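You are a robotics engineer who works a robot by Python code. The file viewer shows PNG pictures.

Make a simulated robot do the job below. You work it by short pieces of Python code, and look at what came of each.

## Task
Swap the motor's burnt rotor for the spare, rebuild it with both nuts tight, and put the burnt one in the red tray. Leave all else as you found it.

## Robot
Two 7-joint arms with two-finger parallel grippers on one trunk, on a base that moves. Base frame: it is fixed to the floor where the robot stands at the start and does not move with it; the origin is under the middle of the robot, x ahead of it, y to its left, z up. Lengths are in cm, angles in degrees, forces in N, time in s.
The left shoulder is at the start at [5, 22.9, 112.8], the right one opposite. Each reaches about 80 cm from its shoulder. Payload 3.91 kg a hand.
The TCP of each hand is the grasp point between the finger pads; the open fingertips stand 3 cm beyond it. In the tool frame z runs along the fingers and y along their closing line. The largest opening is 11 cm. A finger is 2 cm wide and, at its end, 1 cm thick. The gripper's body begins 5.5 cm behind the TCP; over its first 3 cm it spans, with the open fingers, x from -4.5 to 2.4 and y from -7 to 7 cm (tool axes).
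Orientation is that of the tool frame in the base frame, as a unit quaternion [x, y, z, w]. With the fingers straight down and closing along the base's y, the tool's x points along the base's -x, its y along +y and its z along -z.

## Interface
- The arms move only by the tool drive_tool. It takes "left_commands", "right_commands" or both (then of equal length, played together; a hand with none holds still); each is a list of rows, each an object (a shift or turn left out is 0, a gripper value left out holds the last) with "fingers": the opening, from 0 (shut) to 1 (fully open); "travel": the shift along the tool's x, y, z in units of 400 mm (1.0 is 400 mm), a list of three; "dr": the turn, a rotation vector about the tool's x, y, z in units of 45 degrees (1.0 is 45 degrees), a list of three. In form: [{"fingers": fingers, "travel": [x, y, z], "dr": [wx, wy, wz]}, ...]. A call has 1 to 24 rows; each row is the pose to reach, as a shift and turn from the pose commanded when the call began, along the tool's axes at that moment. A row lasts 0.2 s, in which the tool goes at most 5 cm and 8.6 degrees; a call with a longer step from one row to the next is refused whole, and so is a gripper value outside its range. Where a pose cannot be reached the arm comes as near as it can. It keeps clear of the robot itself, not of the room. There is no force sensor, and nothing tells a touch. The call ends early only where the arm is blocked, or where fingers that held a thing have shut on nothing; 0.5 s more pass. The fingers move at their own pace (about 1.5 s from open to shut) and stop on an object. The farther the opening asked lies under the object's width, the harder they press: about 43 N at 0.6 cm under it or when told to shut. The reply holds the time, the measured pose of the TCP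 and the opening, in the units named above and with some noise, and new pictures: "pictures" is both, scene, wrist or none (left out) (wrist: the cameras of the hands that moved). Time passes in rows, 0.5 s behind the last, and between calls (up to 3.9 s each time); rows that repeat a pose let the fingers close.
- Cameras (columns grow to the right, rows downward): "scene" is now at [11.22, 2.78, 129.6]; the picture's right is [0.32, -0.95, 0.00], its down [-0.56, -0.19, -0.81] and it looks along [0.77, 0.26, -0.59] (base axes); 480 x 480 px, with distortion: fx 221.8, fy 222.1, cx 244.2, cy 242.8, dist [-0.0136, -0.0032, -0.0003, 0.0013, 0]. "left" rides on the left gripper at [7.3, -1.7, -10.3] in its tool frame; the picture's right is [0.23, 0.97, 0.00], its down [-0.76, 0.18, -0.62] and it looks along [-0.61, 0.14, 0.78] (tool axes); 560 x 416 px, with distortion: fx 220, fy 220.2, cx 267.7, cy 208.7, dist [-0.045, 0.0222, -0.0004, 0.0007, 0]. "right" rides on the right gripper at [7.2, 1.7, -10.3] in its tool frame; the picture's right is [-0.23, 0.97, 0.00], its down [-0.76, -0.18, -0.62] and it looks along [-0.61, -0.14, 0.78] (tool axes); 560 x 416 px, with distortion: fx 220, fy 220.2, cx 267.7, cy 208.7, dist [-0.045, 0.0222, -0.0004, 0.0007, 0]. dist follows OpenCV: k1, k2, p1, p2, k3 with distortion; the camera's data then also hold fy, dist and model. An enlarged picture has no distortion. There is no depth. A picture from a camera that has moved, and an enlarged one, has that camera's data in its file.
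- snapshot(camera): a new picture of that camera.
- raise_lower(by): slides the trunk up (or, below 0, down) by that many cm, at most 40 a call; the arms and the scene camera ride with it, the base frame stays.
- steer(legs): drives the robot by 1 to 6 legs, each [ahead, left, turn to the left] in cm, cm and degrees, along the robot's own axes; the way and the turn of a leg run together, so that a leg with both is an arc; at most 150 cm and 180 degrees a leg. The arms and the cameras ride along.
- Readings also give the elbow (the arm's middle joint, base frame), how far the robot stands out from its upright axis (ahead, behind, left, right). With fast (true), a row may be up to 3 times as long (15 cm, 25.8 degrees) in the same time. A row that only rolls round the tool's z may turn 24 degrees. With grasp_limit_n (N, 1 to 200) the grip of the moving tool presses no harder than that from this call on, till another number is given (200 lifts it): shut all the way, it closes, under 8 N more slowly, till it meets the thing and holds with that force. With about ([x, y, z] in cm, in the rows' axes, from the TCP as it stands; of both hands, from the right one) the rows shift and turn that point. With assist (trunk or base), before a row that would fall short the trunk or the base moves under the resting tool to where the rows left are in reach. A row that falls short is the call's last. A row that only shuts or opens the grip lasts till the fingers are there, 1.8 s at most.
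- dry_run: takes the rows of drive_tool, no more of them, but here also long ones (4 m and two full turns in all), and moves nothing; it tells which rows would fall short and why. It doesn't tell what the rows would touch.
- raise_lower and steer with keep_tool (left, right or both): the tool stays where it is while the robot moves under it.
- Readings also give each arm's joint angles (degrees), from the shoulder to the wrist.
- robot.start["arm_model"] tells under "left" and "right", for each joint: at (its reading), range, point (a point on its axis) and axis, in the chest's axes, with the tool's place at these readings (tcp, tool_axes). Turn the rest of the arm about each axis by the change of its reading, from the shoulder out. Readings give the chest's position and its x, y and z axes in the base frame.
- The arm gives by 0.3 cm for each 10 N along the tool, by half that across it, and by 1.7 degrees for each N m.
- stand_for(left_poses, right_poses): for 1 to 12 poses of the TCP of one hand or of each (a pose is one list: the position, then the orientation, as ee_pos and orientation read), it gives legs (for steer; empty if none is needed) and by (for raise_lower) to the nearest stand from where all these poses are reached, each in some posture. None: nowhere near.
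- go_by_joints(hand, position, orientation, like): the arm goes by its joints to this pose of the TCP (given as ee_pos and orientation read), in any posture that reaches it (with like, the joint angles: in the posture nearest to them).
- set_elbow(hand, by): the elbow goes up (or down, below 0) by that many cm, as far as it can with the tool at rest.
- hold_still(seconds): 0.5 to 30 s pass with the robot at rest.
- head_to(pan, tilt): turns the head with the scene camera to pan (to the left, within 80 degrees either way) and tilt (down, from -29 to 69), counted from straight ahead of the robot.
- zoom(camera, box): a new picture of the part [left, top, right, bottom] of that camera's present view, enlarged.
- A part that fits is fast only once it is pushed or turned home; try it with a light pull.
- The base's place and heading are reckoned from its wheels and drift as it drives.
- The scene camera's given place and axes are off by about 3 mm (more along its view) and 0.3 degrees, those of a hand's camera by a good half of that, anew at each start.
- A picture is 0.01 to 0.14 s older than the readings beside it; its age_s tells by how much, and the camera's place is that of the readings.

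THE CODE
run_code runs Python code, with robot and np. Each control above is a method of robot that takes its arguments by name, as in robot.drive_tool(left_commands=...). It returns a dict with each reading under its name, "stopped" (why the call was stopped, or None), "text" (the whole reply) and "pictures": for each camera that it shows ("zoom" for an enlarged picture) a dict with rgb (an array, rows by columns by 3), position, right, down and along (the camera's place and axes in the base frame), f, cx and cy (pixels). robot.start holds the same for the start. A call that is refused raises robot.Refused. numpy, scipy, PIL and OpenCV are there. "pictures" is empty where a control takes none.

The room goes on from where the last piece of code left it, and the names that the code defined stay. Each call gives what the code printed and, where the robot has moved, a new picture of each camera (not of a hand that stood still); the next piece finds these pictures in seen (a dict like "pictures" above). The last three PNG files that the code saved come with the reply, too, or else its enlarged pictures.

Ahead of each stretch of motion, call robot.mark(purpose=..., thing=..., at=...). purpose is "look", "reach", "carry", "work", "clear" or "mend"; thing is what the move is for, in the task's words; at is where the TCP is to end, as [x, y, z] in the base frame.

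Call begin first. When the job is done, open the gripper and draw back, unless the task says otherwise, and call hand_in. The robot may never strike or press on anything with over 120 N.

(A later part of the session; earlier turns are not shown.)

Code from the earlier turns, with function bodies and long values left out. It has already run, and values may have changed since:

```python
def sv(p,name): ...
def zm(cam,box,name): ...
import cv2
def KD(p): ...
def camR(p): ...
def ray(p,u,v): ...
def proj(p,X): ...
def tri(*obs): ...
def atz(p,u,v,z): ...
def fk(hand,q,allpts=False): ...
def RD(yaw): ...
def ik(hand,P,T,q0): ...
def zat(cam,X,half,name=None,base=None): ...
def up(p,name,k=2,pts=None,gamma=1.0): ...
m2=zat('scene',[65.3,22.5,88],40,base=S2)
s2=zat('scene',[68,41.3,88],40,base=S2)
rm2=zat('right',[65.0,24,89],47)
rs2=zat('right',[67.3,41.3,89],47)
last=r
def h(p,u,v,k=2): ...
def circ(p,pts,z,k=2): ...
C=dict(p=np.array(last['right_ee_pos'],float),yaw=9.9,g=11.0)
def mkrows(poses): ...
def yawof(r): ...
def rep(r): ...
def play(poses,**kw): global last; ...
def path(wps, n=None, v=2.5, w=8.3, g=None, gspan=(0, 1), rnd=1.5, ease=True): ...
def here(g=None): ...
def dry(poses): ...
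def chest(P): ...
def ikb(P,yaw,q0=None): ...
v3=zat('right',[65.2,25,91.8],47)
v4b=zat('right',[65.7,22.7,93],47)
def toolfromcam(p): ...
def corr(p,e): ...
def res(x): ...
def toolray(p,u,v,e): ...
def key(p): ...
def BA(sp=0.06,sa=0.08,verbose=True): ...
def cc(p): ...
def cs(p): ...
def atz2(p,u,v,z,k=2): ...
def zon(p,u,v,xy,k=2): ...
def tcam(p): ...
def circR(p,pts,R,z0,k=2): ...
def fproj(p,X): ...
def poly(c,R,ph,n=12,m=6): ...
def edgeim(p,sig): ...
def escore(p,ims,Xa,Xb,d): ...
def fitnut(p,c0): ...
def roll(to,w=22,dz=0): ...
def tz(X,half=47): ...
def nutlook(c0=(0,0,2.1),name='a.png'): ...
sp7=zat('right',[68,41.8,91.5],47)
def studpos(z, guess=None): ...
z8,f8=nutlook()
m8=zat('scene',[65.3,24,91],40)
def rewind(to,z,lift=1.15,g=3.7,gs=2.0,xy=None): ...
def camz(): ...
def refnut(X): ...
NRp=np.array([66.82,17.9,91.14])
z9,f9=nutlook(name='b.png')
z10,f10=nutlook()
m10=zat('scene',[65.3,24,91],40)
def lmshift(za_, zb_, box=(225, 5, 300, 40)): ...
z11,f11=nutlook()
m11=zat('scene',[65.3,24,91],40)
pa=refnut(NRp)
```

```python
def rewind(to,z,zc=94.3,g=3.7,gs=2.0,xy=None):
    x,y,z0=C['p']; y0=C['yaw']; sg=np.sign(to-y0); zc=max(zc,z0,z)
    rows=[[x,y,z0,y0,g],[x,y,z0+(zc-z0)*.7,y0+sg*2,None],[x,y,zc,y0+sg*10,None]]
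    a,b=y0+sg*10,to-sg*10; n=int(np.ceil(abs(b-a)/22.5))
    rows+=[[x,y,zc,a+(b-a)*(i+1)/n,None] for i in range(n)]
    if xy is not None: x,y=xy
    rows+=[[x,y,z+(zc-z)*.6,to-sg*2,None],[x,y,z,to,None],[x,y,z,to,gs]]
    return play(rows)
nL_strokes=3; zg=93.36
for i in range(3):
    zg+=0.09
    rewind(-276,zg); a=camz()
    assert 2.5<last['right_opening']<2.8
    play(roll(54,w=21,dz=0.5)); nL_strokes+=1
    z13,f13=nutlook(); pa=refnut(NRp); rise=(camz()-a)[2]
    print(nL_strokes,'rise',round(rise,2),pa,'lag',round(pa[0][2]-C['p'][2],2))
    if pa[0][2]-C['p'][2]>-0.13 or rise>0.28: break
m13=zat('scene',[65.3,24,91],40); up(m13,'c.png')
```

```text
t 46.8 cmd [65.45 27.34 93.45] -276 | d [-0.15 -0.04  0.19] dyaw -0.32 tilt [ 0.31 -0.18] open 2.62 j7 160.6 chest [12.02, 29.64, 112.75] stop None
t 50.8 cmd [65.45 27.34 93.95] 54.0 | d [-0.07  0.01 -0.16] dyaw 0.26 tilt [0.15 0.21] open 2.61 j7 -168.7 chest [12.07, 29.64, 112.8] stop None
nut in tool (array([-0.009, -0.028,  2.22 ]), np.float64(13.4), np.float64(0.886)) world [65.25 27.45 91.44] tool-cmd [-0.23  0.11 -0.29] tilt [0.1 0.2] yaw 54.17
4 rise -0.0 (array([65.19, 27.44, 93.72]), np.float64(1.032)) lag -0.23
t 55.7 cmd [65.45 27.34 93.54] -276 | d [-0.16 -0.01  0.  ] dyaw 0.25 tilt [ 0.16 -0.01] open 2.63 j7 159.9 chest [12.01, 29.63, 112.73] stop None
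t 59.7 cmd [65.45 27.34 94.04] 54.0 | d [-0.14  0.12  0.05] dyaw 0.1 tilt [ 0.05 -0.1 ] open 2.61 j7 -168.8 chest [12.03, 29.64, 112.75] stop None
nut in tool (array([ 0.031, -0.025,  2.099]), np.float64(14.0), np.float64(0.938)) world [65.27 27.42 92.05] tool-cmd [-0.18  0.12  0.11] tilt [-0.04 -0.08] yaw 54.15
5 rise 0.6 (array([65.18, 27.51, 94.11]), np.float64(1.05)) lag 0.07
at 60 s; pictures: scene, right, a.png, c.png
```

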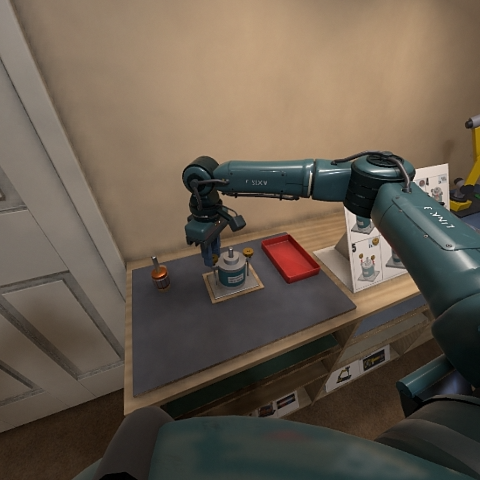

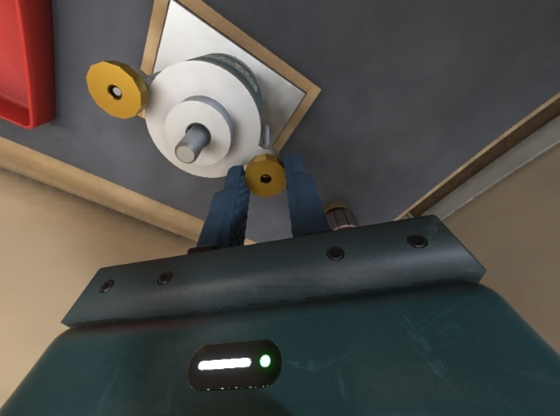

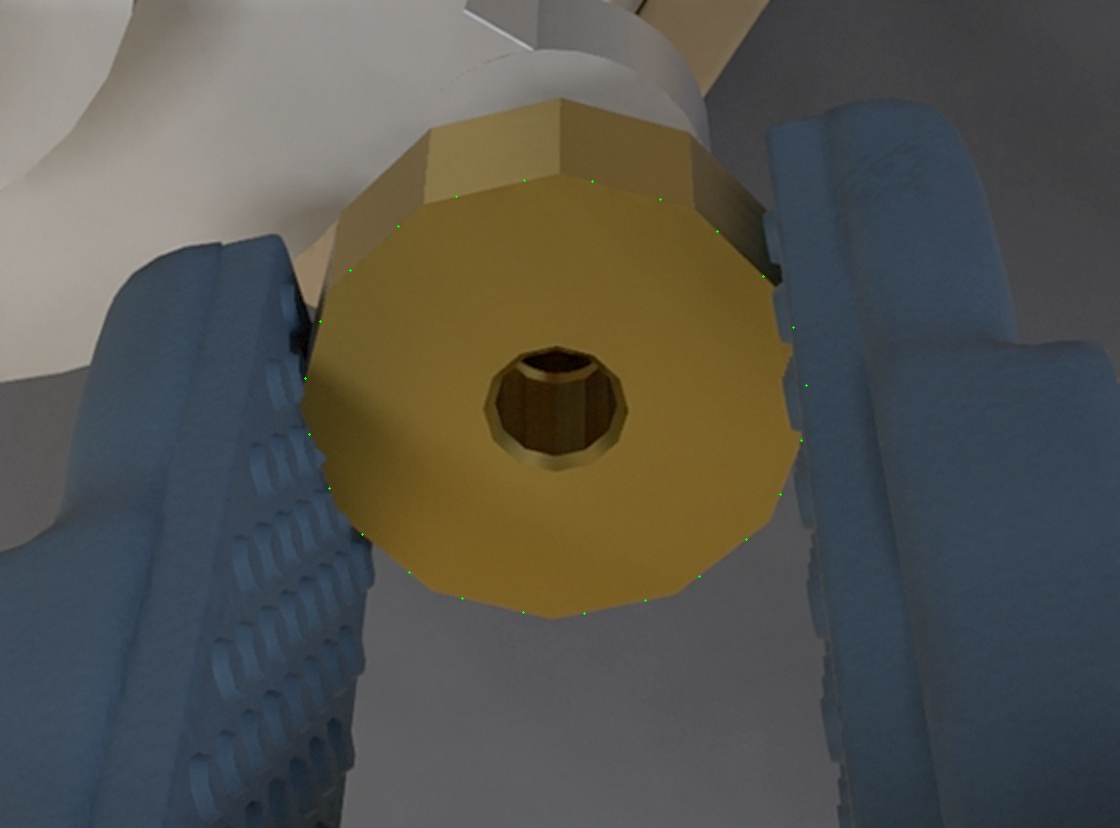

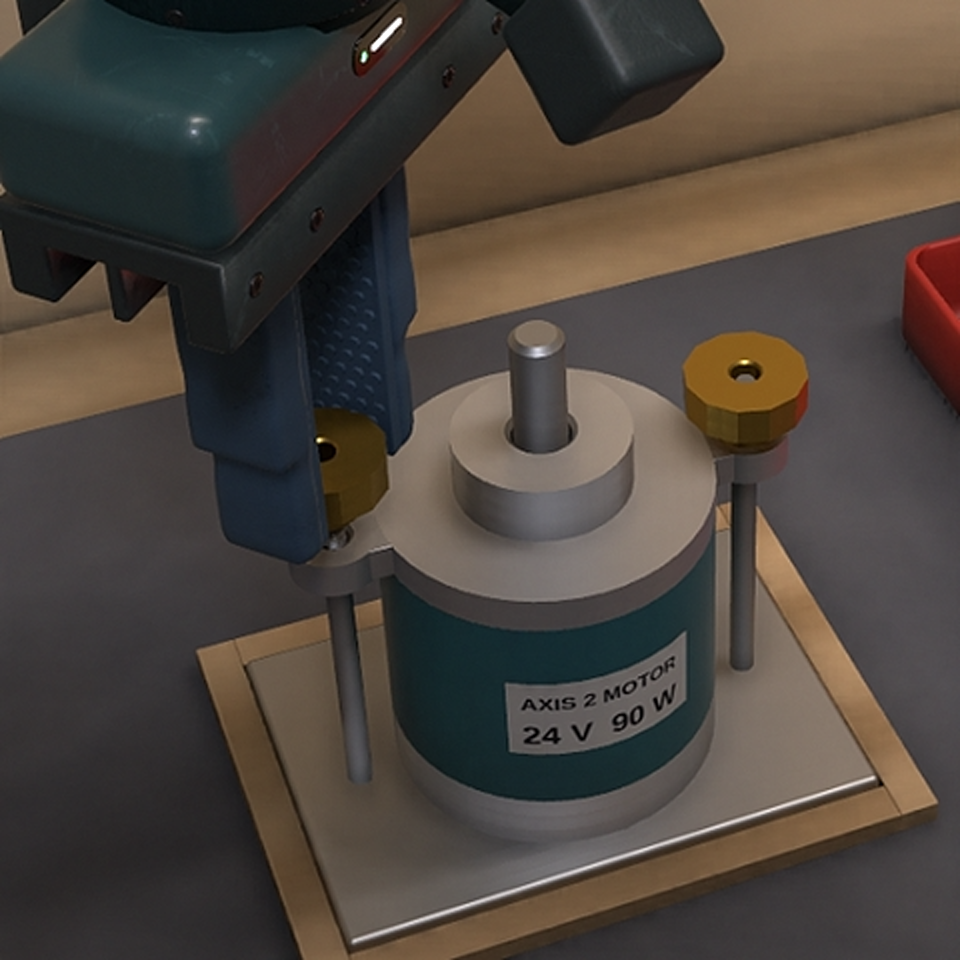

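```python
c=atz2(cs(m2),860,718,81.62); print('mat z',zon(cs(m2),858,735,c))
c=atz2(cs(m2),239,914,81.62); print('mat z',zon(cs(m2),242,931,c))
print('flange top',circ(cc(v4b),[(5,330),(100,535),(230,700),(440,825),(1090,0),(1118,450),(1060,600),(985,700)],89.7)[0], circ(cc(v3),[(510,0),(425,98),(295,440),(300,560),(380,715),(500,800),(720,822),(900,760),(1075,618)],89.7)[0])
print('flange top',circ(cc(v4b),[(5,330),(100,535),(230,700),(440,825),(1090,0),(1118,450),(1060,600),(985,700)],89.3)[0], circ(cc(v3),[(510,0),(425,98),(295,440),(300,560),(380,715),(500,800),(720,822),(900,760),(1075,618)],89.3)[0])
for z in (89.7,89.3): print(circ(cc(rm2),[(400,260),(560,291),(680,366),(750,598),(660,692),(520,721)],z)[0])
print('spare',tri(h(cc(sp7),361,602),h(cc(rs2),649,645),h(cs(s2),413,299)),tri(h(cc(sp7),361,602),h(cc(rs2),649,645)))
print('mat BL corner',tri(h(cc(rs2),1030,552),h(cs(s2),149,463)),atz2(cc(rs2),1030,552,81.1),atz2(cs(s2),149,463,81.1))
M=np.array([66.02,22.63]); nn=np.array([.986,.167]); tt=np.array([-.167,.986])
def NT(a,b): return M+a*nn+b*tt
Sn=cs(robot.snapshot(camera='scene')['pictures']['scene'])
up(Sn,'a.png',pts=[[*NT(*q),81.1] for q in [(-11.5,8),(-11.5,-8),(-13,0),(-11,14),(0,0)]])
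```

```text
mat z 81.01974488778565
mat z 81.01840948741668
flange top [65.971 22.602  3.792] [66.    22.735  3.79 ]
flange top [66.056 22.649  3.874] [65.982 22.546  3.858]
[65.873 22.824  3.777]
[66.177 22.644  3.834]
spare (array([67.79, 41.78, 92.94]), [0.0, 0.03, 0.02]) (array([67.79, 41.8 , 92.93]), [0.01, 0.01])
mat BL corner (array([77.16, 52.03, 81.09]), [0.01, 0.01]) [77.15300303 52.01608263 81.1       ] [77.16264193 52.03902759 81.1       ]
at 60 s; pictures: a.png
```

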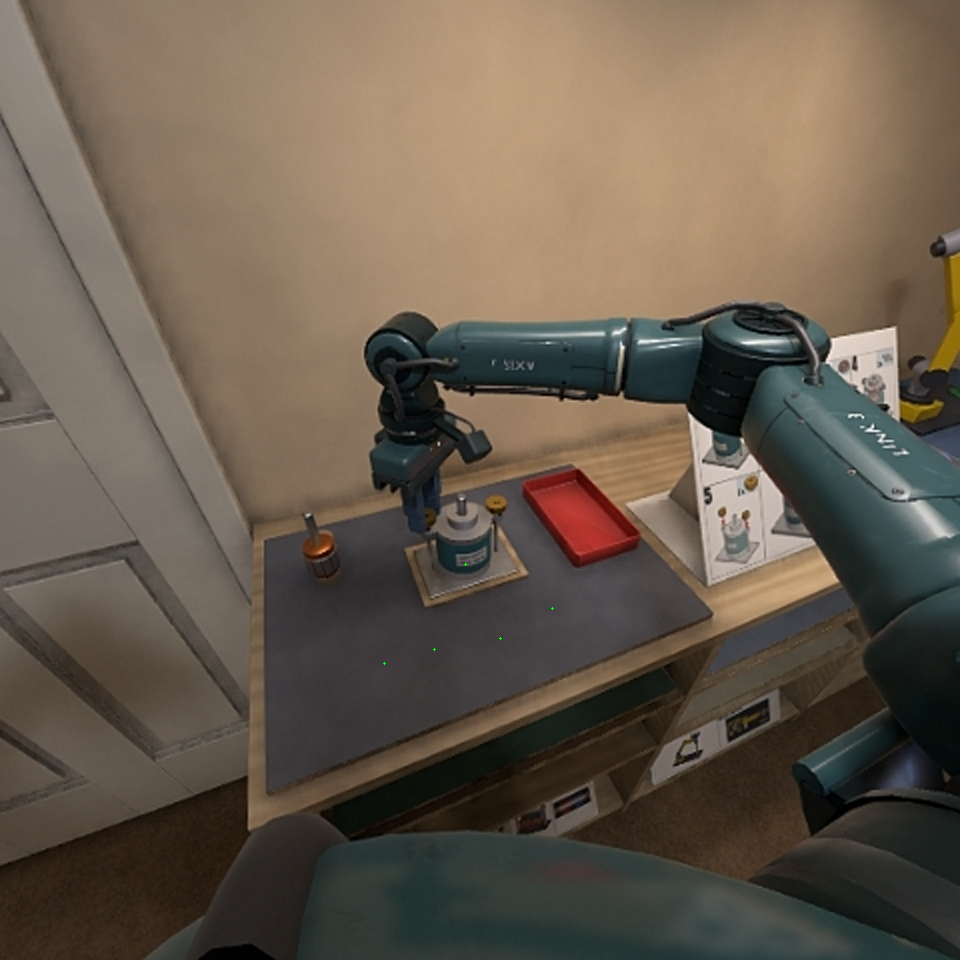

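```python
OFF=np.array([.23,-.06,-.05])   # command minus true place
pL=NT(-11.5,9)
robot.mark(purpose="carry",thing="left nut",at=[*pL.round(1),84.8])
x,y,z=C['p']
P_=path([(x,y,z+2.6,50),(*NT(-8,8),95.8,-25),(*pL,90.5,-85),(*pL,85.3,-110)],n=24,v=1.6,w=7.4,rnd=1.3)
print(np.array([q[:4] for q in P_]).round(2)[:6], np.abs(np.diff([q[3] for q in P_])).max())
play(P_)
z14,f14=nutlook(); 
m14=zat('scene',[*pL,82.5],40); up(cs(m14),'b.png',pts=poly([*(toolfromcam(z14)[0][:2]),81.05],.8,0,m=1))
m14b=zat('scene',[65.3,24,91],40); up(m14b,'c.png')
```

```text
[[65.45 27.34 94.63 53.1 ]
 [65.4  27.35 95.79 50.9 ]
 [64.93 27.45 96.54 45.6 ]
 [64.07 27.63 96.51 38.  ]
 [63.17 27.82 96.42 30.25]
 [62.28 28.02 96.33 22.51]] 7.7488738744426655
t 64.8 cmd [53.18 29.58 85.3 ] -110.0 | d [ 0.   -0.02  0.06] dyaw -0.2 tilt [-0.03 -0.16] open 2.61 j7 20.1 chest [11.86, 29.62, 112.75] stop None
nut in tool (array([ 0.04 , -0.022,  2.076]), np.float64(14.8), np.float64(1.099)) world [53.03 29.61 83.16] tool-cmd [-0.14 -0.01 -0.06] tilt [-0.   -0.26] yaw -110.21
at 65 s; pictures: scene, right, a.png, b.png, c.png
```

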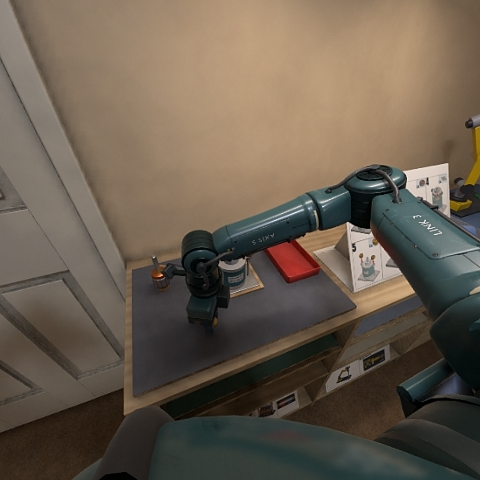

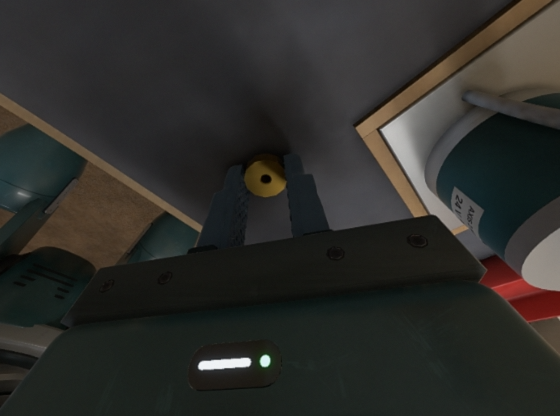

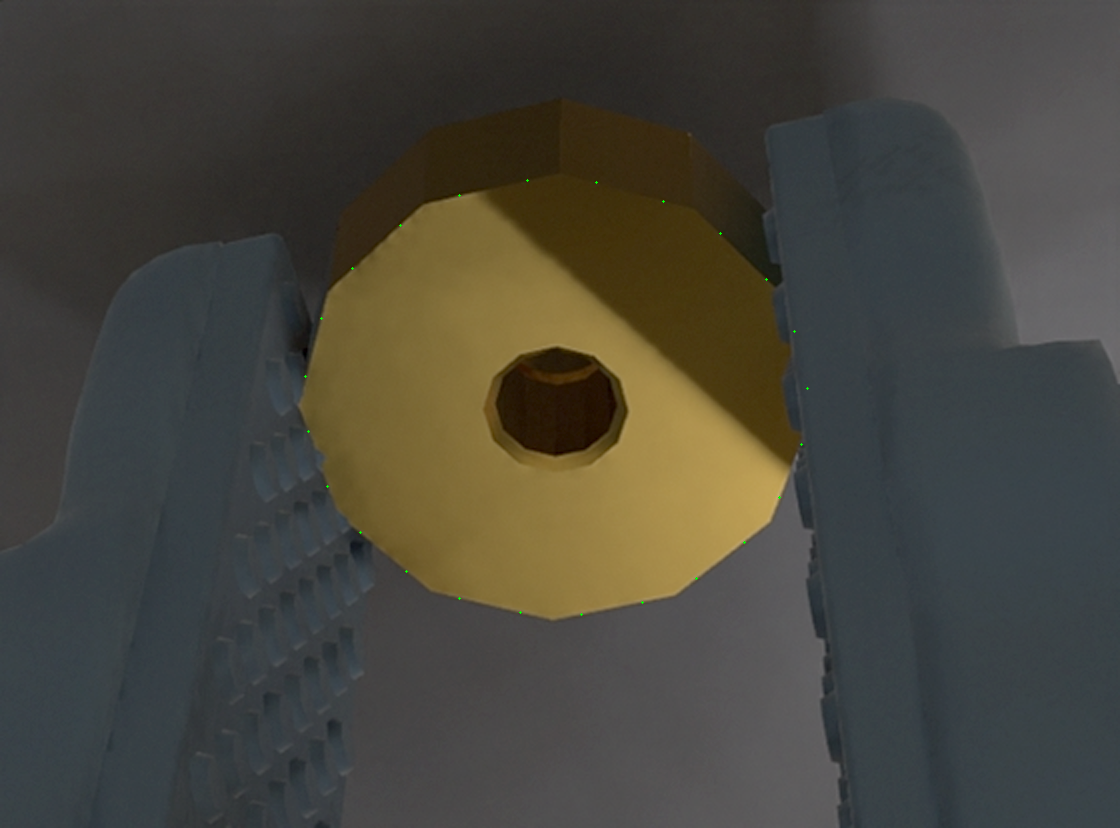

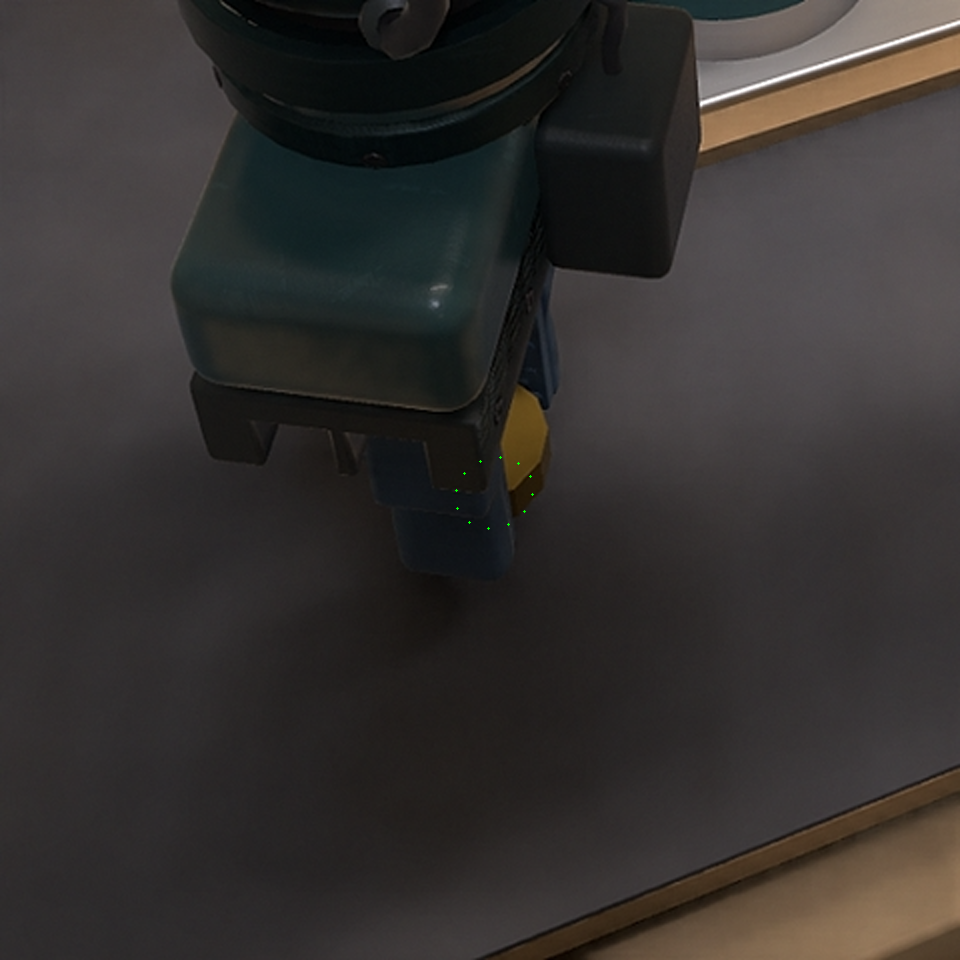

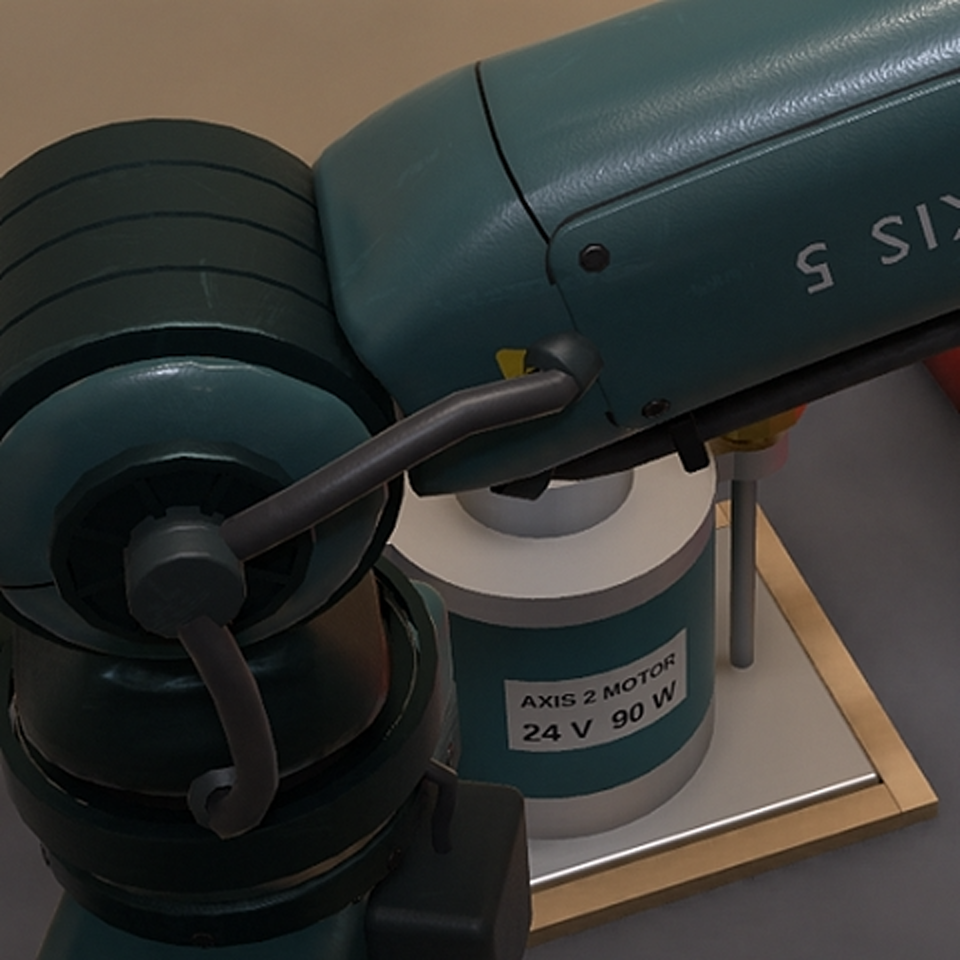

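```python
x,y,z=C['p']; a=camz()
play([[x,y,85.0,-110,None],[x,y,84.78,-110,None],[x,y,84.68,-110,None]])
print(camz()-a)
play([here(4.0)])
z15,f15=nutlook(); PLACE={'nL':(C['p'].copy(),C['yaw'],f15)}
```

```text
t 65.5 cmd [53.18 29.58 84.68] -110 | d [-0.05  0.06  0.06] dyaw -0.2 tilt [-0.03 -0.16] open 2.61 j7 20.0 chest [11.86, 29.62, 112.75] stop None
[-0.04793045  0.16091221 -0.42925387]
t 66.1 cmd [53.18 29.58 84.68] -110 | d [-0.05  0.06  0.06] dyaw -0.2 tilt [-0.03 -0.16] open 4.02 j7 20.0 chest [11.86, 29.62, 112.75] stop None
nut in tool (array([ 0.032, -0.021,  2.086]), np.float64(14.4), np.float64(1.26)) world [52.98 29.76 82.72] tool-cmd [-0.19  0.15  0.13] tilt [-0.   -0.25] yaw -110.08
at 66 s; pictures: scene, right, a.png
```

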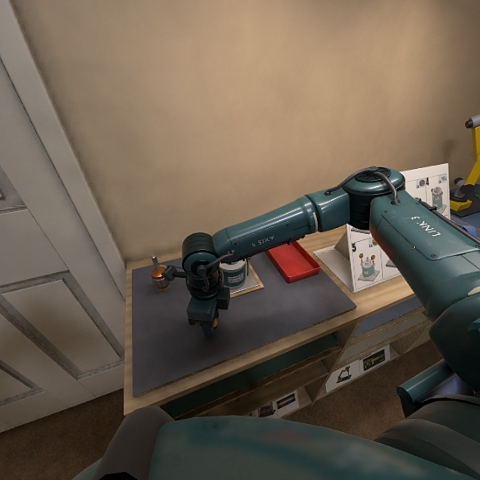

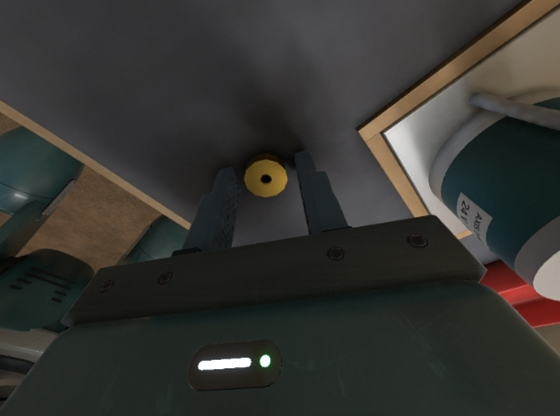

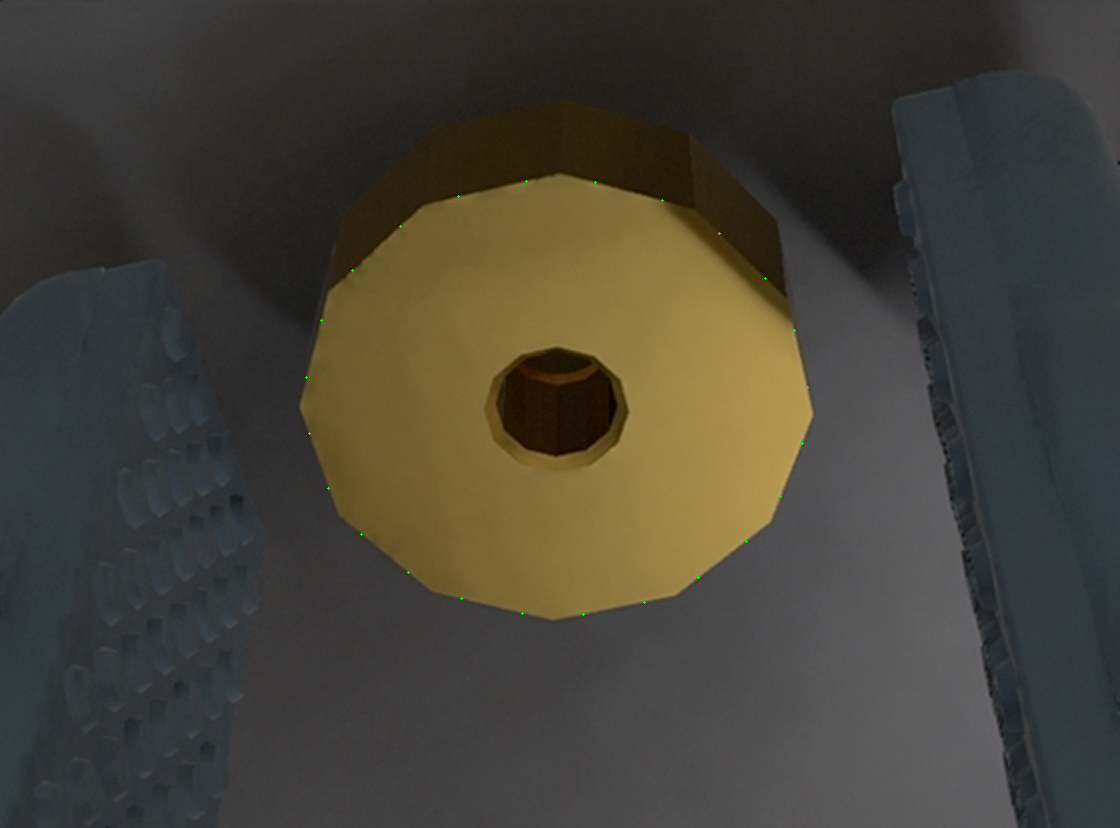

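```python
robot.mark(purpose="reach",thing="right nut",at=[66.8,17.9,93.25])
x,y,z=C['p']; tR=NRp+OFF
P_=path([(x,y,89.5,-125),(*NT(-7.5,-2),97,-215),(tR[0],tR[1],97,-268),(tR[0],tR[1],93.25,-275)],n=24,v=1.6,w=7.4,rnd=1.5)
print(np.array([q[:4] for q in P_]).round(2)[-6:], np.abs(np.diff([q[3] for q in P_])).max())
if np.abs(np.diff([q[3] for q in P_])).max()>8.5:
    P_=path([(x,y,89.5,-132),(*NT(-7.5,-2),97,-210),(tR[0],tR[1],97,-258),(tR[0],tR[1],93.25,-275)],n=24,v=1.6,w=7.4,rnd=1.5)
    print(np.array([q[:4] for q in P_]).round(2)[-6:], np.abs(np.diff([q[3] for q in P_])).max())
play(P_)
z16,f16=nutlook()
m16=zat('scene',[66,22.6,91],40); up(m16,'c.png')
st16=zat('right',[65.2,27.4,90.5],47); up(st16,'b.png')
```

```text
[[  64.55   18.32   97.   -251.61]
 [  65.8    18.08   97.   -259.84]
 [  66.76   17.9    96.58 -266.9 ]
 [  67.05   17.84   95.21 -271.35]
 [  67.05   17.84   93.87 -273.84]
 [  67.05   17.84   93.25 -275.  ]] 8.226858108765043
t 71.4 cmd [67.05 17.84 93.25] -275.0 | d [-0.12  0.02  0.04] dyaw -0.11 tilt [-0.17 -0.15] open 4.02 j7 150.4 chest [12.1, 29.45, 112.86] stop None
nut in tool (array([-0.02 , -0.017,  2.214]), np.float64(15.2), np.float64(0.933)) world [66.99 18.01 91.06] tool-cmd [-0.07  0.15  0.03] tilt [-0.21 -0.05] yaw 84.91
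at 71 s; pictures: scene, right, a.png, c.png, b.png
```

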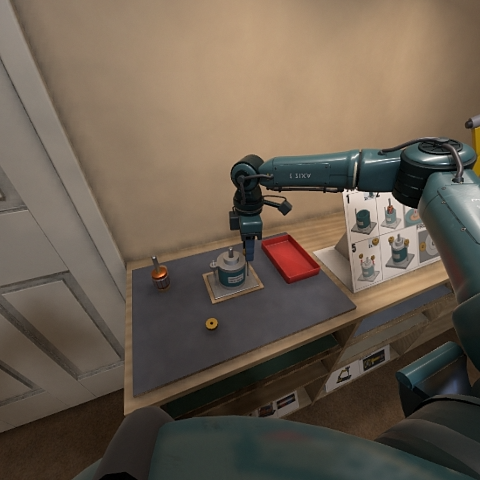

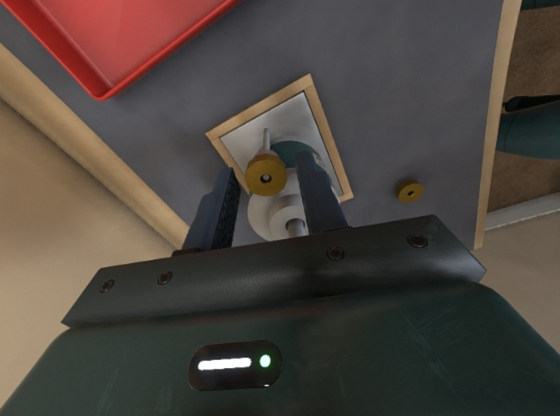

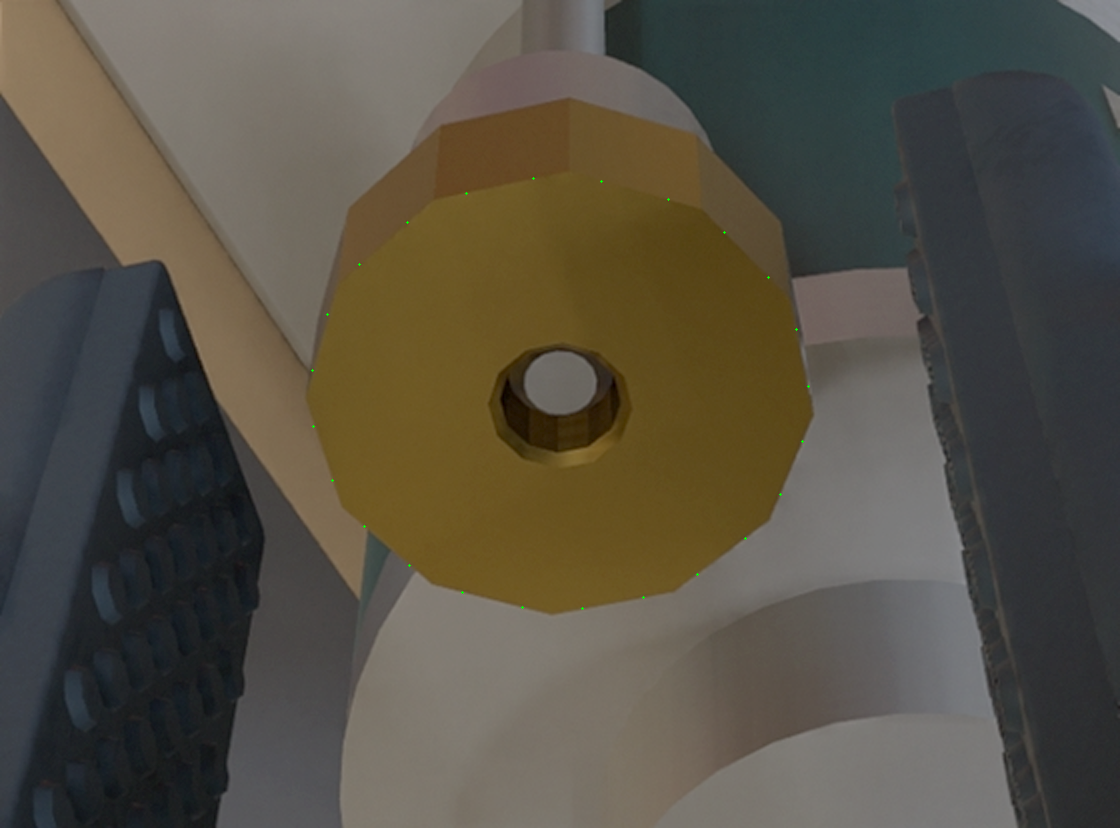

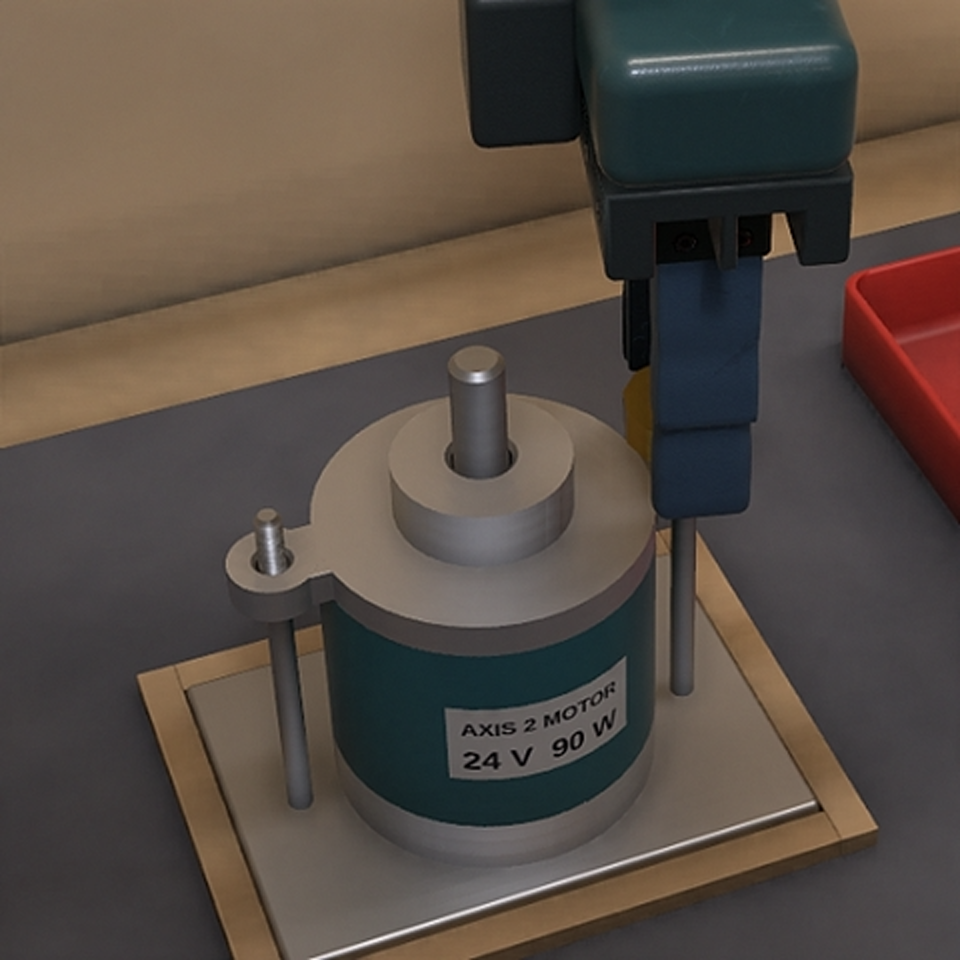

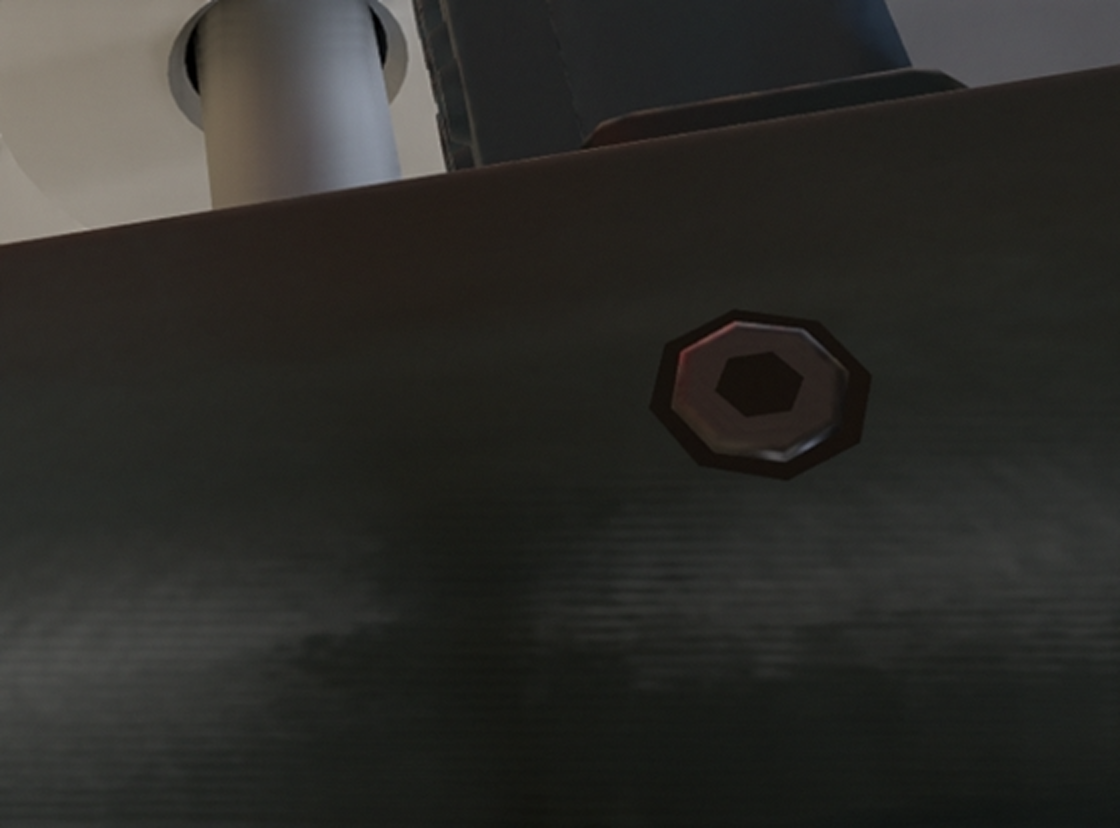

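```python
robot.mark(purpose="work",thing="right nut",at=[66.8,17.9,94.0])
x,y,z=C['p']
play([[x,y,93.2,-275,3.3],[x,y,93.2,-275,2.0]])
zRtight,fRt=nutlook(name='b.png')
first=[[x,y,93.2,-275+a,None] for a in (3,10,22)]
n=14; play(first+[[x,y,93.2+.17*(i+1)/n,-253+(38+253)*(i+1)/n,None] for i in range(n)]+[[x,y,93.37,45,None]])
z17,f17=nutlook(); print(studpos(zRtight),studpos(z17))
zg=93.17
for i in range(2,5):
    zg+=0.09
    rewind(-285,zg); assert 2.5<last['right_opening']<2.8
    play(roll(45,w=21,dz=0.25 if i<4 else 0.5))
    z17,f17=nutlook(); print(i,studpos(z17))
m17=zat('scene',[66,22.6,91],40); up(m17,'c.png')
```

```text
t 72.5 cmd [67.05 17.84 93.2 ] -275 | d [-0.11  0.07  0.05] dyaw -0.11 tilt [-0.17 -0.15] open 2.62 j7 150.4 chest [12.1, 29.45, 112.86] stop None
nut in tool (array([-0.016, -0.024,  2.096]), np.float64(15.3), np.float64(0.905)) world [66.88 18.05 91.19] tool-cmd [-0.18  0.2   0.09] tilt [-0.24  0.07] yaw 84.97
t 76.5 cmd [67.05 17.84 93.37] 45 | d [-0.12  0.   -0.16] dyaw -0.23 tilt [-0.04  0.11] open 2.61 j7 -168.7 chest [11.99, 29.58, 112.94] stop None
nut in tool (array([-0.028, -0.025,  2.103]), np.float64(15.3), np.float64(0.916)) world [66.83 17.9  91.26] tool-cmd [-0.26  0.05 -0.  ] tilt [0.02 0.06] yaw 44.74
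(np.float64(278.9), np.float64(196.2), 211, 889) (np.float64(279.0), np.float64(193.0), 207, 820)
t 81.4 cmd [67.05 17.84 93.26] -285 | d [-0.12  0.02 -0.04] dyaw -0.11 tilt [-0.07  0.09] open 2.66 j7 160.3 chest [11.9, 29.63, 112.76] stop None
t 85.4 cmd [67.05 17.84 93.51] 45.0 | d [-0.1   0.04 -0.13] dyaw 0.03 tilt [-0.04  0.11] open 2.63 j7 -169.0 chest [11.98, 29.61, 112.8] stop None
nut in tool (array([-0.017, -0.024,  2.104]), np.float64(15.6), np.float64(0.909)) world [66.87 17.96 91.34] tool-cmd [-0.21  0.12 -0.07] tilt [0.02 0.14] yaw 45.19
2 (np.float64(278.8), np.float64(190.5), 231, 691)
t 90.9 cmd [67.05 17.84 93.35] -285 | d [0.   0.08 0.14] dyaw -0.37 tilt [ 0.07 -0.09] open 2.63 j7 160.6 chest [11.87, 29.6, 112.58] stop None
t 94.9 cmd [67.05 17.84 93.6 ] 45.0 | d [ 0.    0.07 -0.26] dyaw 0.18 tilt [-0.06 -0.15] open 2.63 j7 -169.1 chest [11.92, 29.59, 112.62] stop None
nut in tool (array([-0.01 , -0.025,  2.038]), np.float64(16.0), np.float64(0.907)) world [66.88 17.95 91.43] tool-cmd [-0.2   0.13 -0.13] tilt [ 0.   -0.04] yaw 45.3
3 (np.float64(277.9), np.float64(194.4), 238, 590)
t 99.8 cmd [67.05 17.84 93.44] -285 | d [-0.16 -0.02  0.17] dyaw -0.27 tilt [0. 0.] open 2.62 j7 160.3 chest [11.9, 29.58, 112.68] stop None
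t 103.8 cmd [67.05 17.84 93.94] 45.0 | d [-0.2  -0.02 -0.4 ] dyaw -0.08 tilt [-0.27 -0.24] open 2.63 j7 -169.0 chest [11.99, 29.5, 112.77] stop None
nut in tool (array([-0.076, -0.023,  2.128]), np.float64(15.6), np.float64(0.902)) world [66.69 17.9  91.52] tool-cmd [-0.42  0.03 -0.29] tilt [-0.27 -0.21] yaw 45.05
4 (np.float64(278.8), np.float64(195.6), 238, 445)
at 104 s; pictures: scene, right, b.png, a.png, c.png
```

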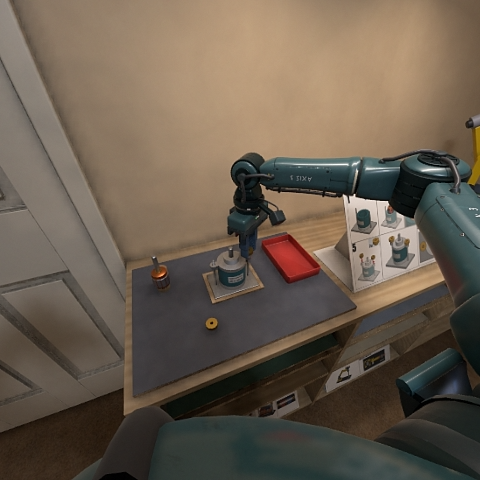

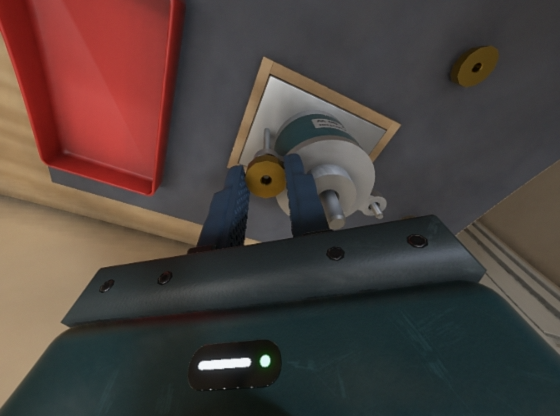

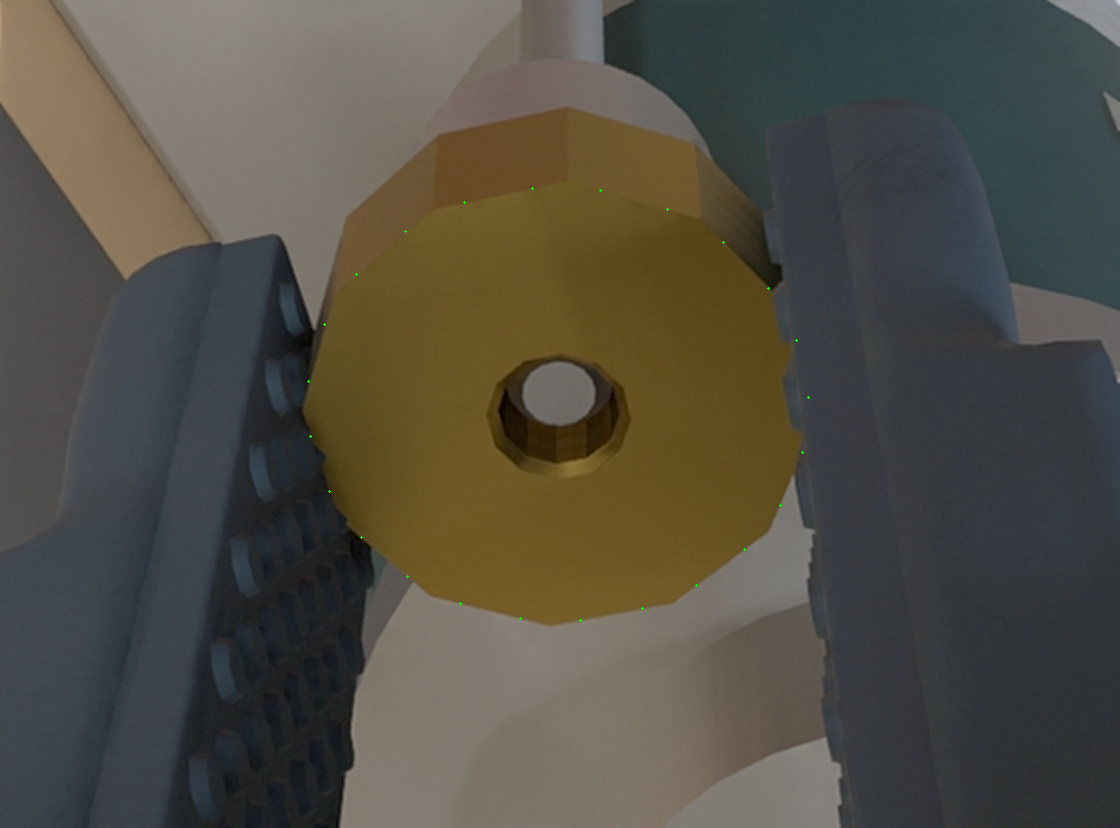

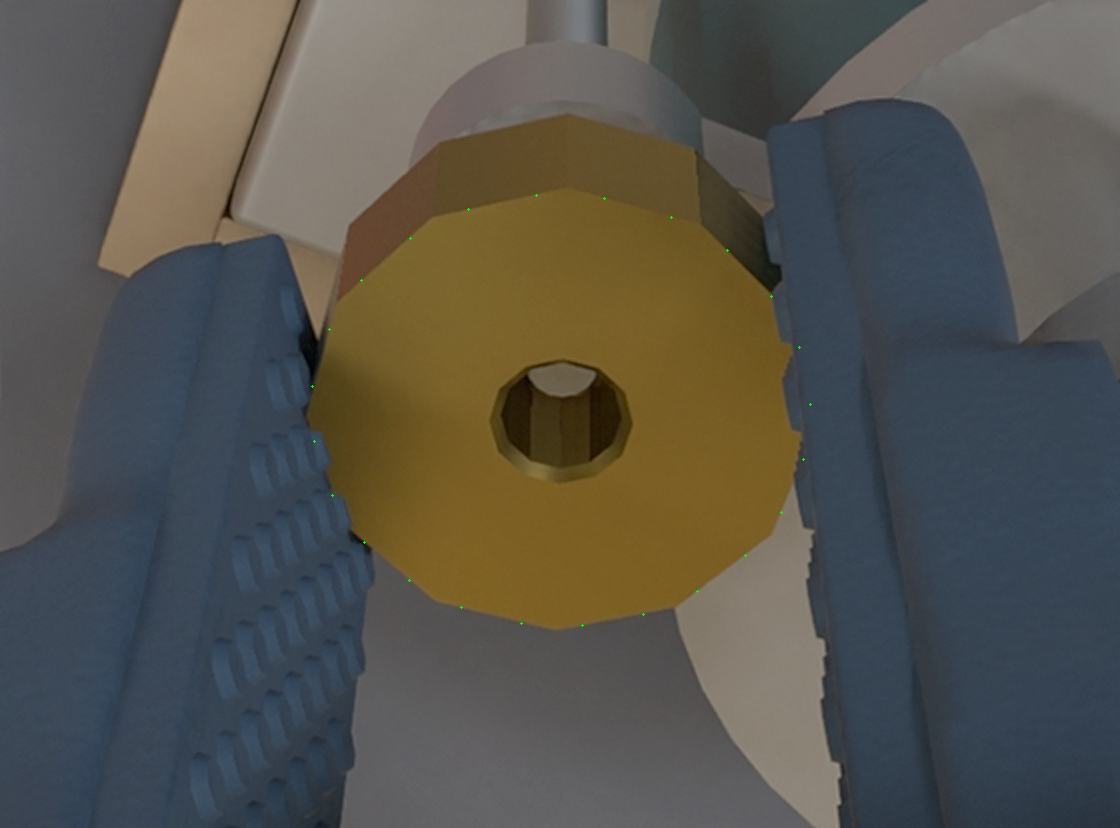

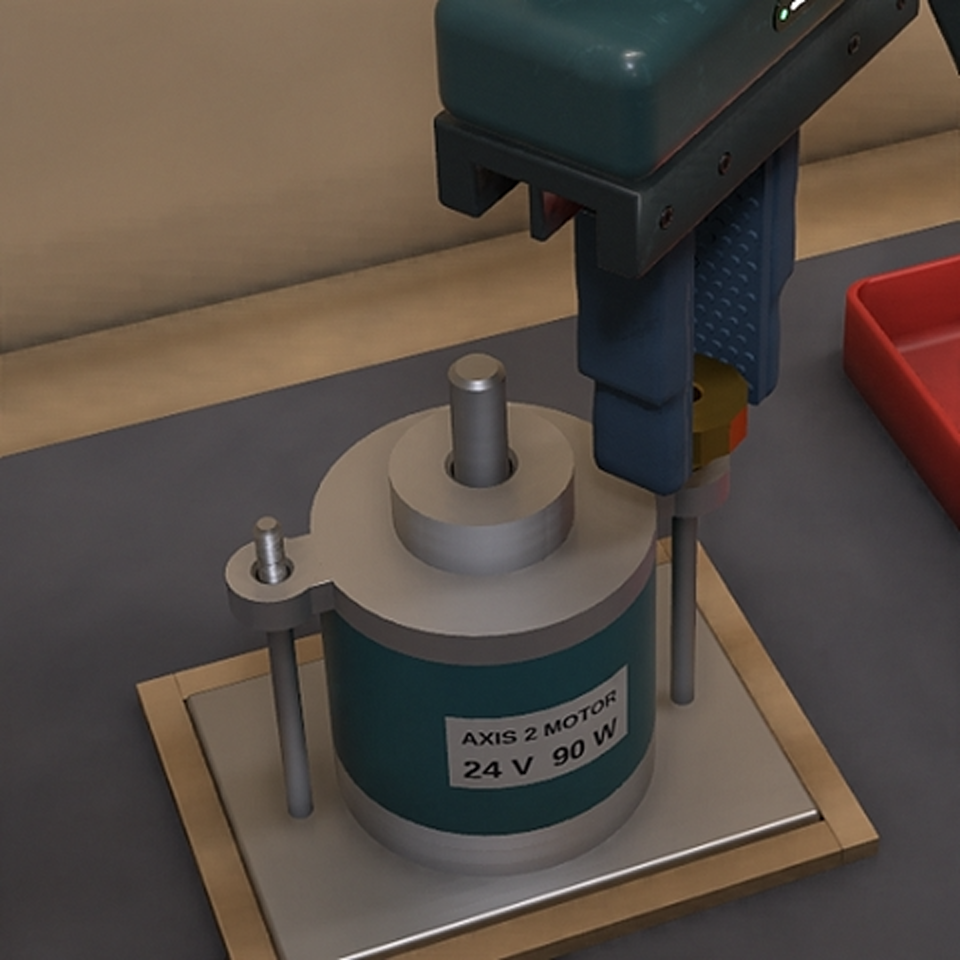

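```python
rewind(-285,93.55); assert 2.5<last['right_opening']<2.8
play(roll(40,w=21,dz=0.5))
z18,f18=nutlook()
m18=zat('scene',[66,22.6,91],40); up(m18,'c.png')
```

```text
t 109.2 cmd [67.05 17.84 93.55] -285 | d [-0.19  0.   -0.04] dyaw -0.11 tilt [0.09 0.07] open 2.63 j7 160.2 chest [11.93, 29.62, 112.61] stop None
t 113.2 cmd [67.05 17.84 94.05] 40.0 | d [-0.14  0.01 -0.12] dyaw 0.13 tilt [-0.11 -0.04] open 2.63 j7 -164.3 chest [11.94, 29.61, 112.56] stop None
nut in tool (array([-0.039, -0.025,  2.127]), np.float64(14.5), np.float64(0.965)) world [66.78 17.91 91.89] tool-cmd [-0.31  0.07 -0.03] tilt [-0.23 -0.12] yaw 40.23
at 113 s; pictures: scene, right, a.png, c.png
```

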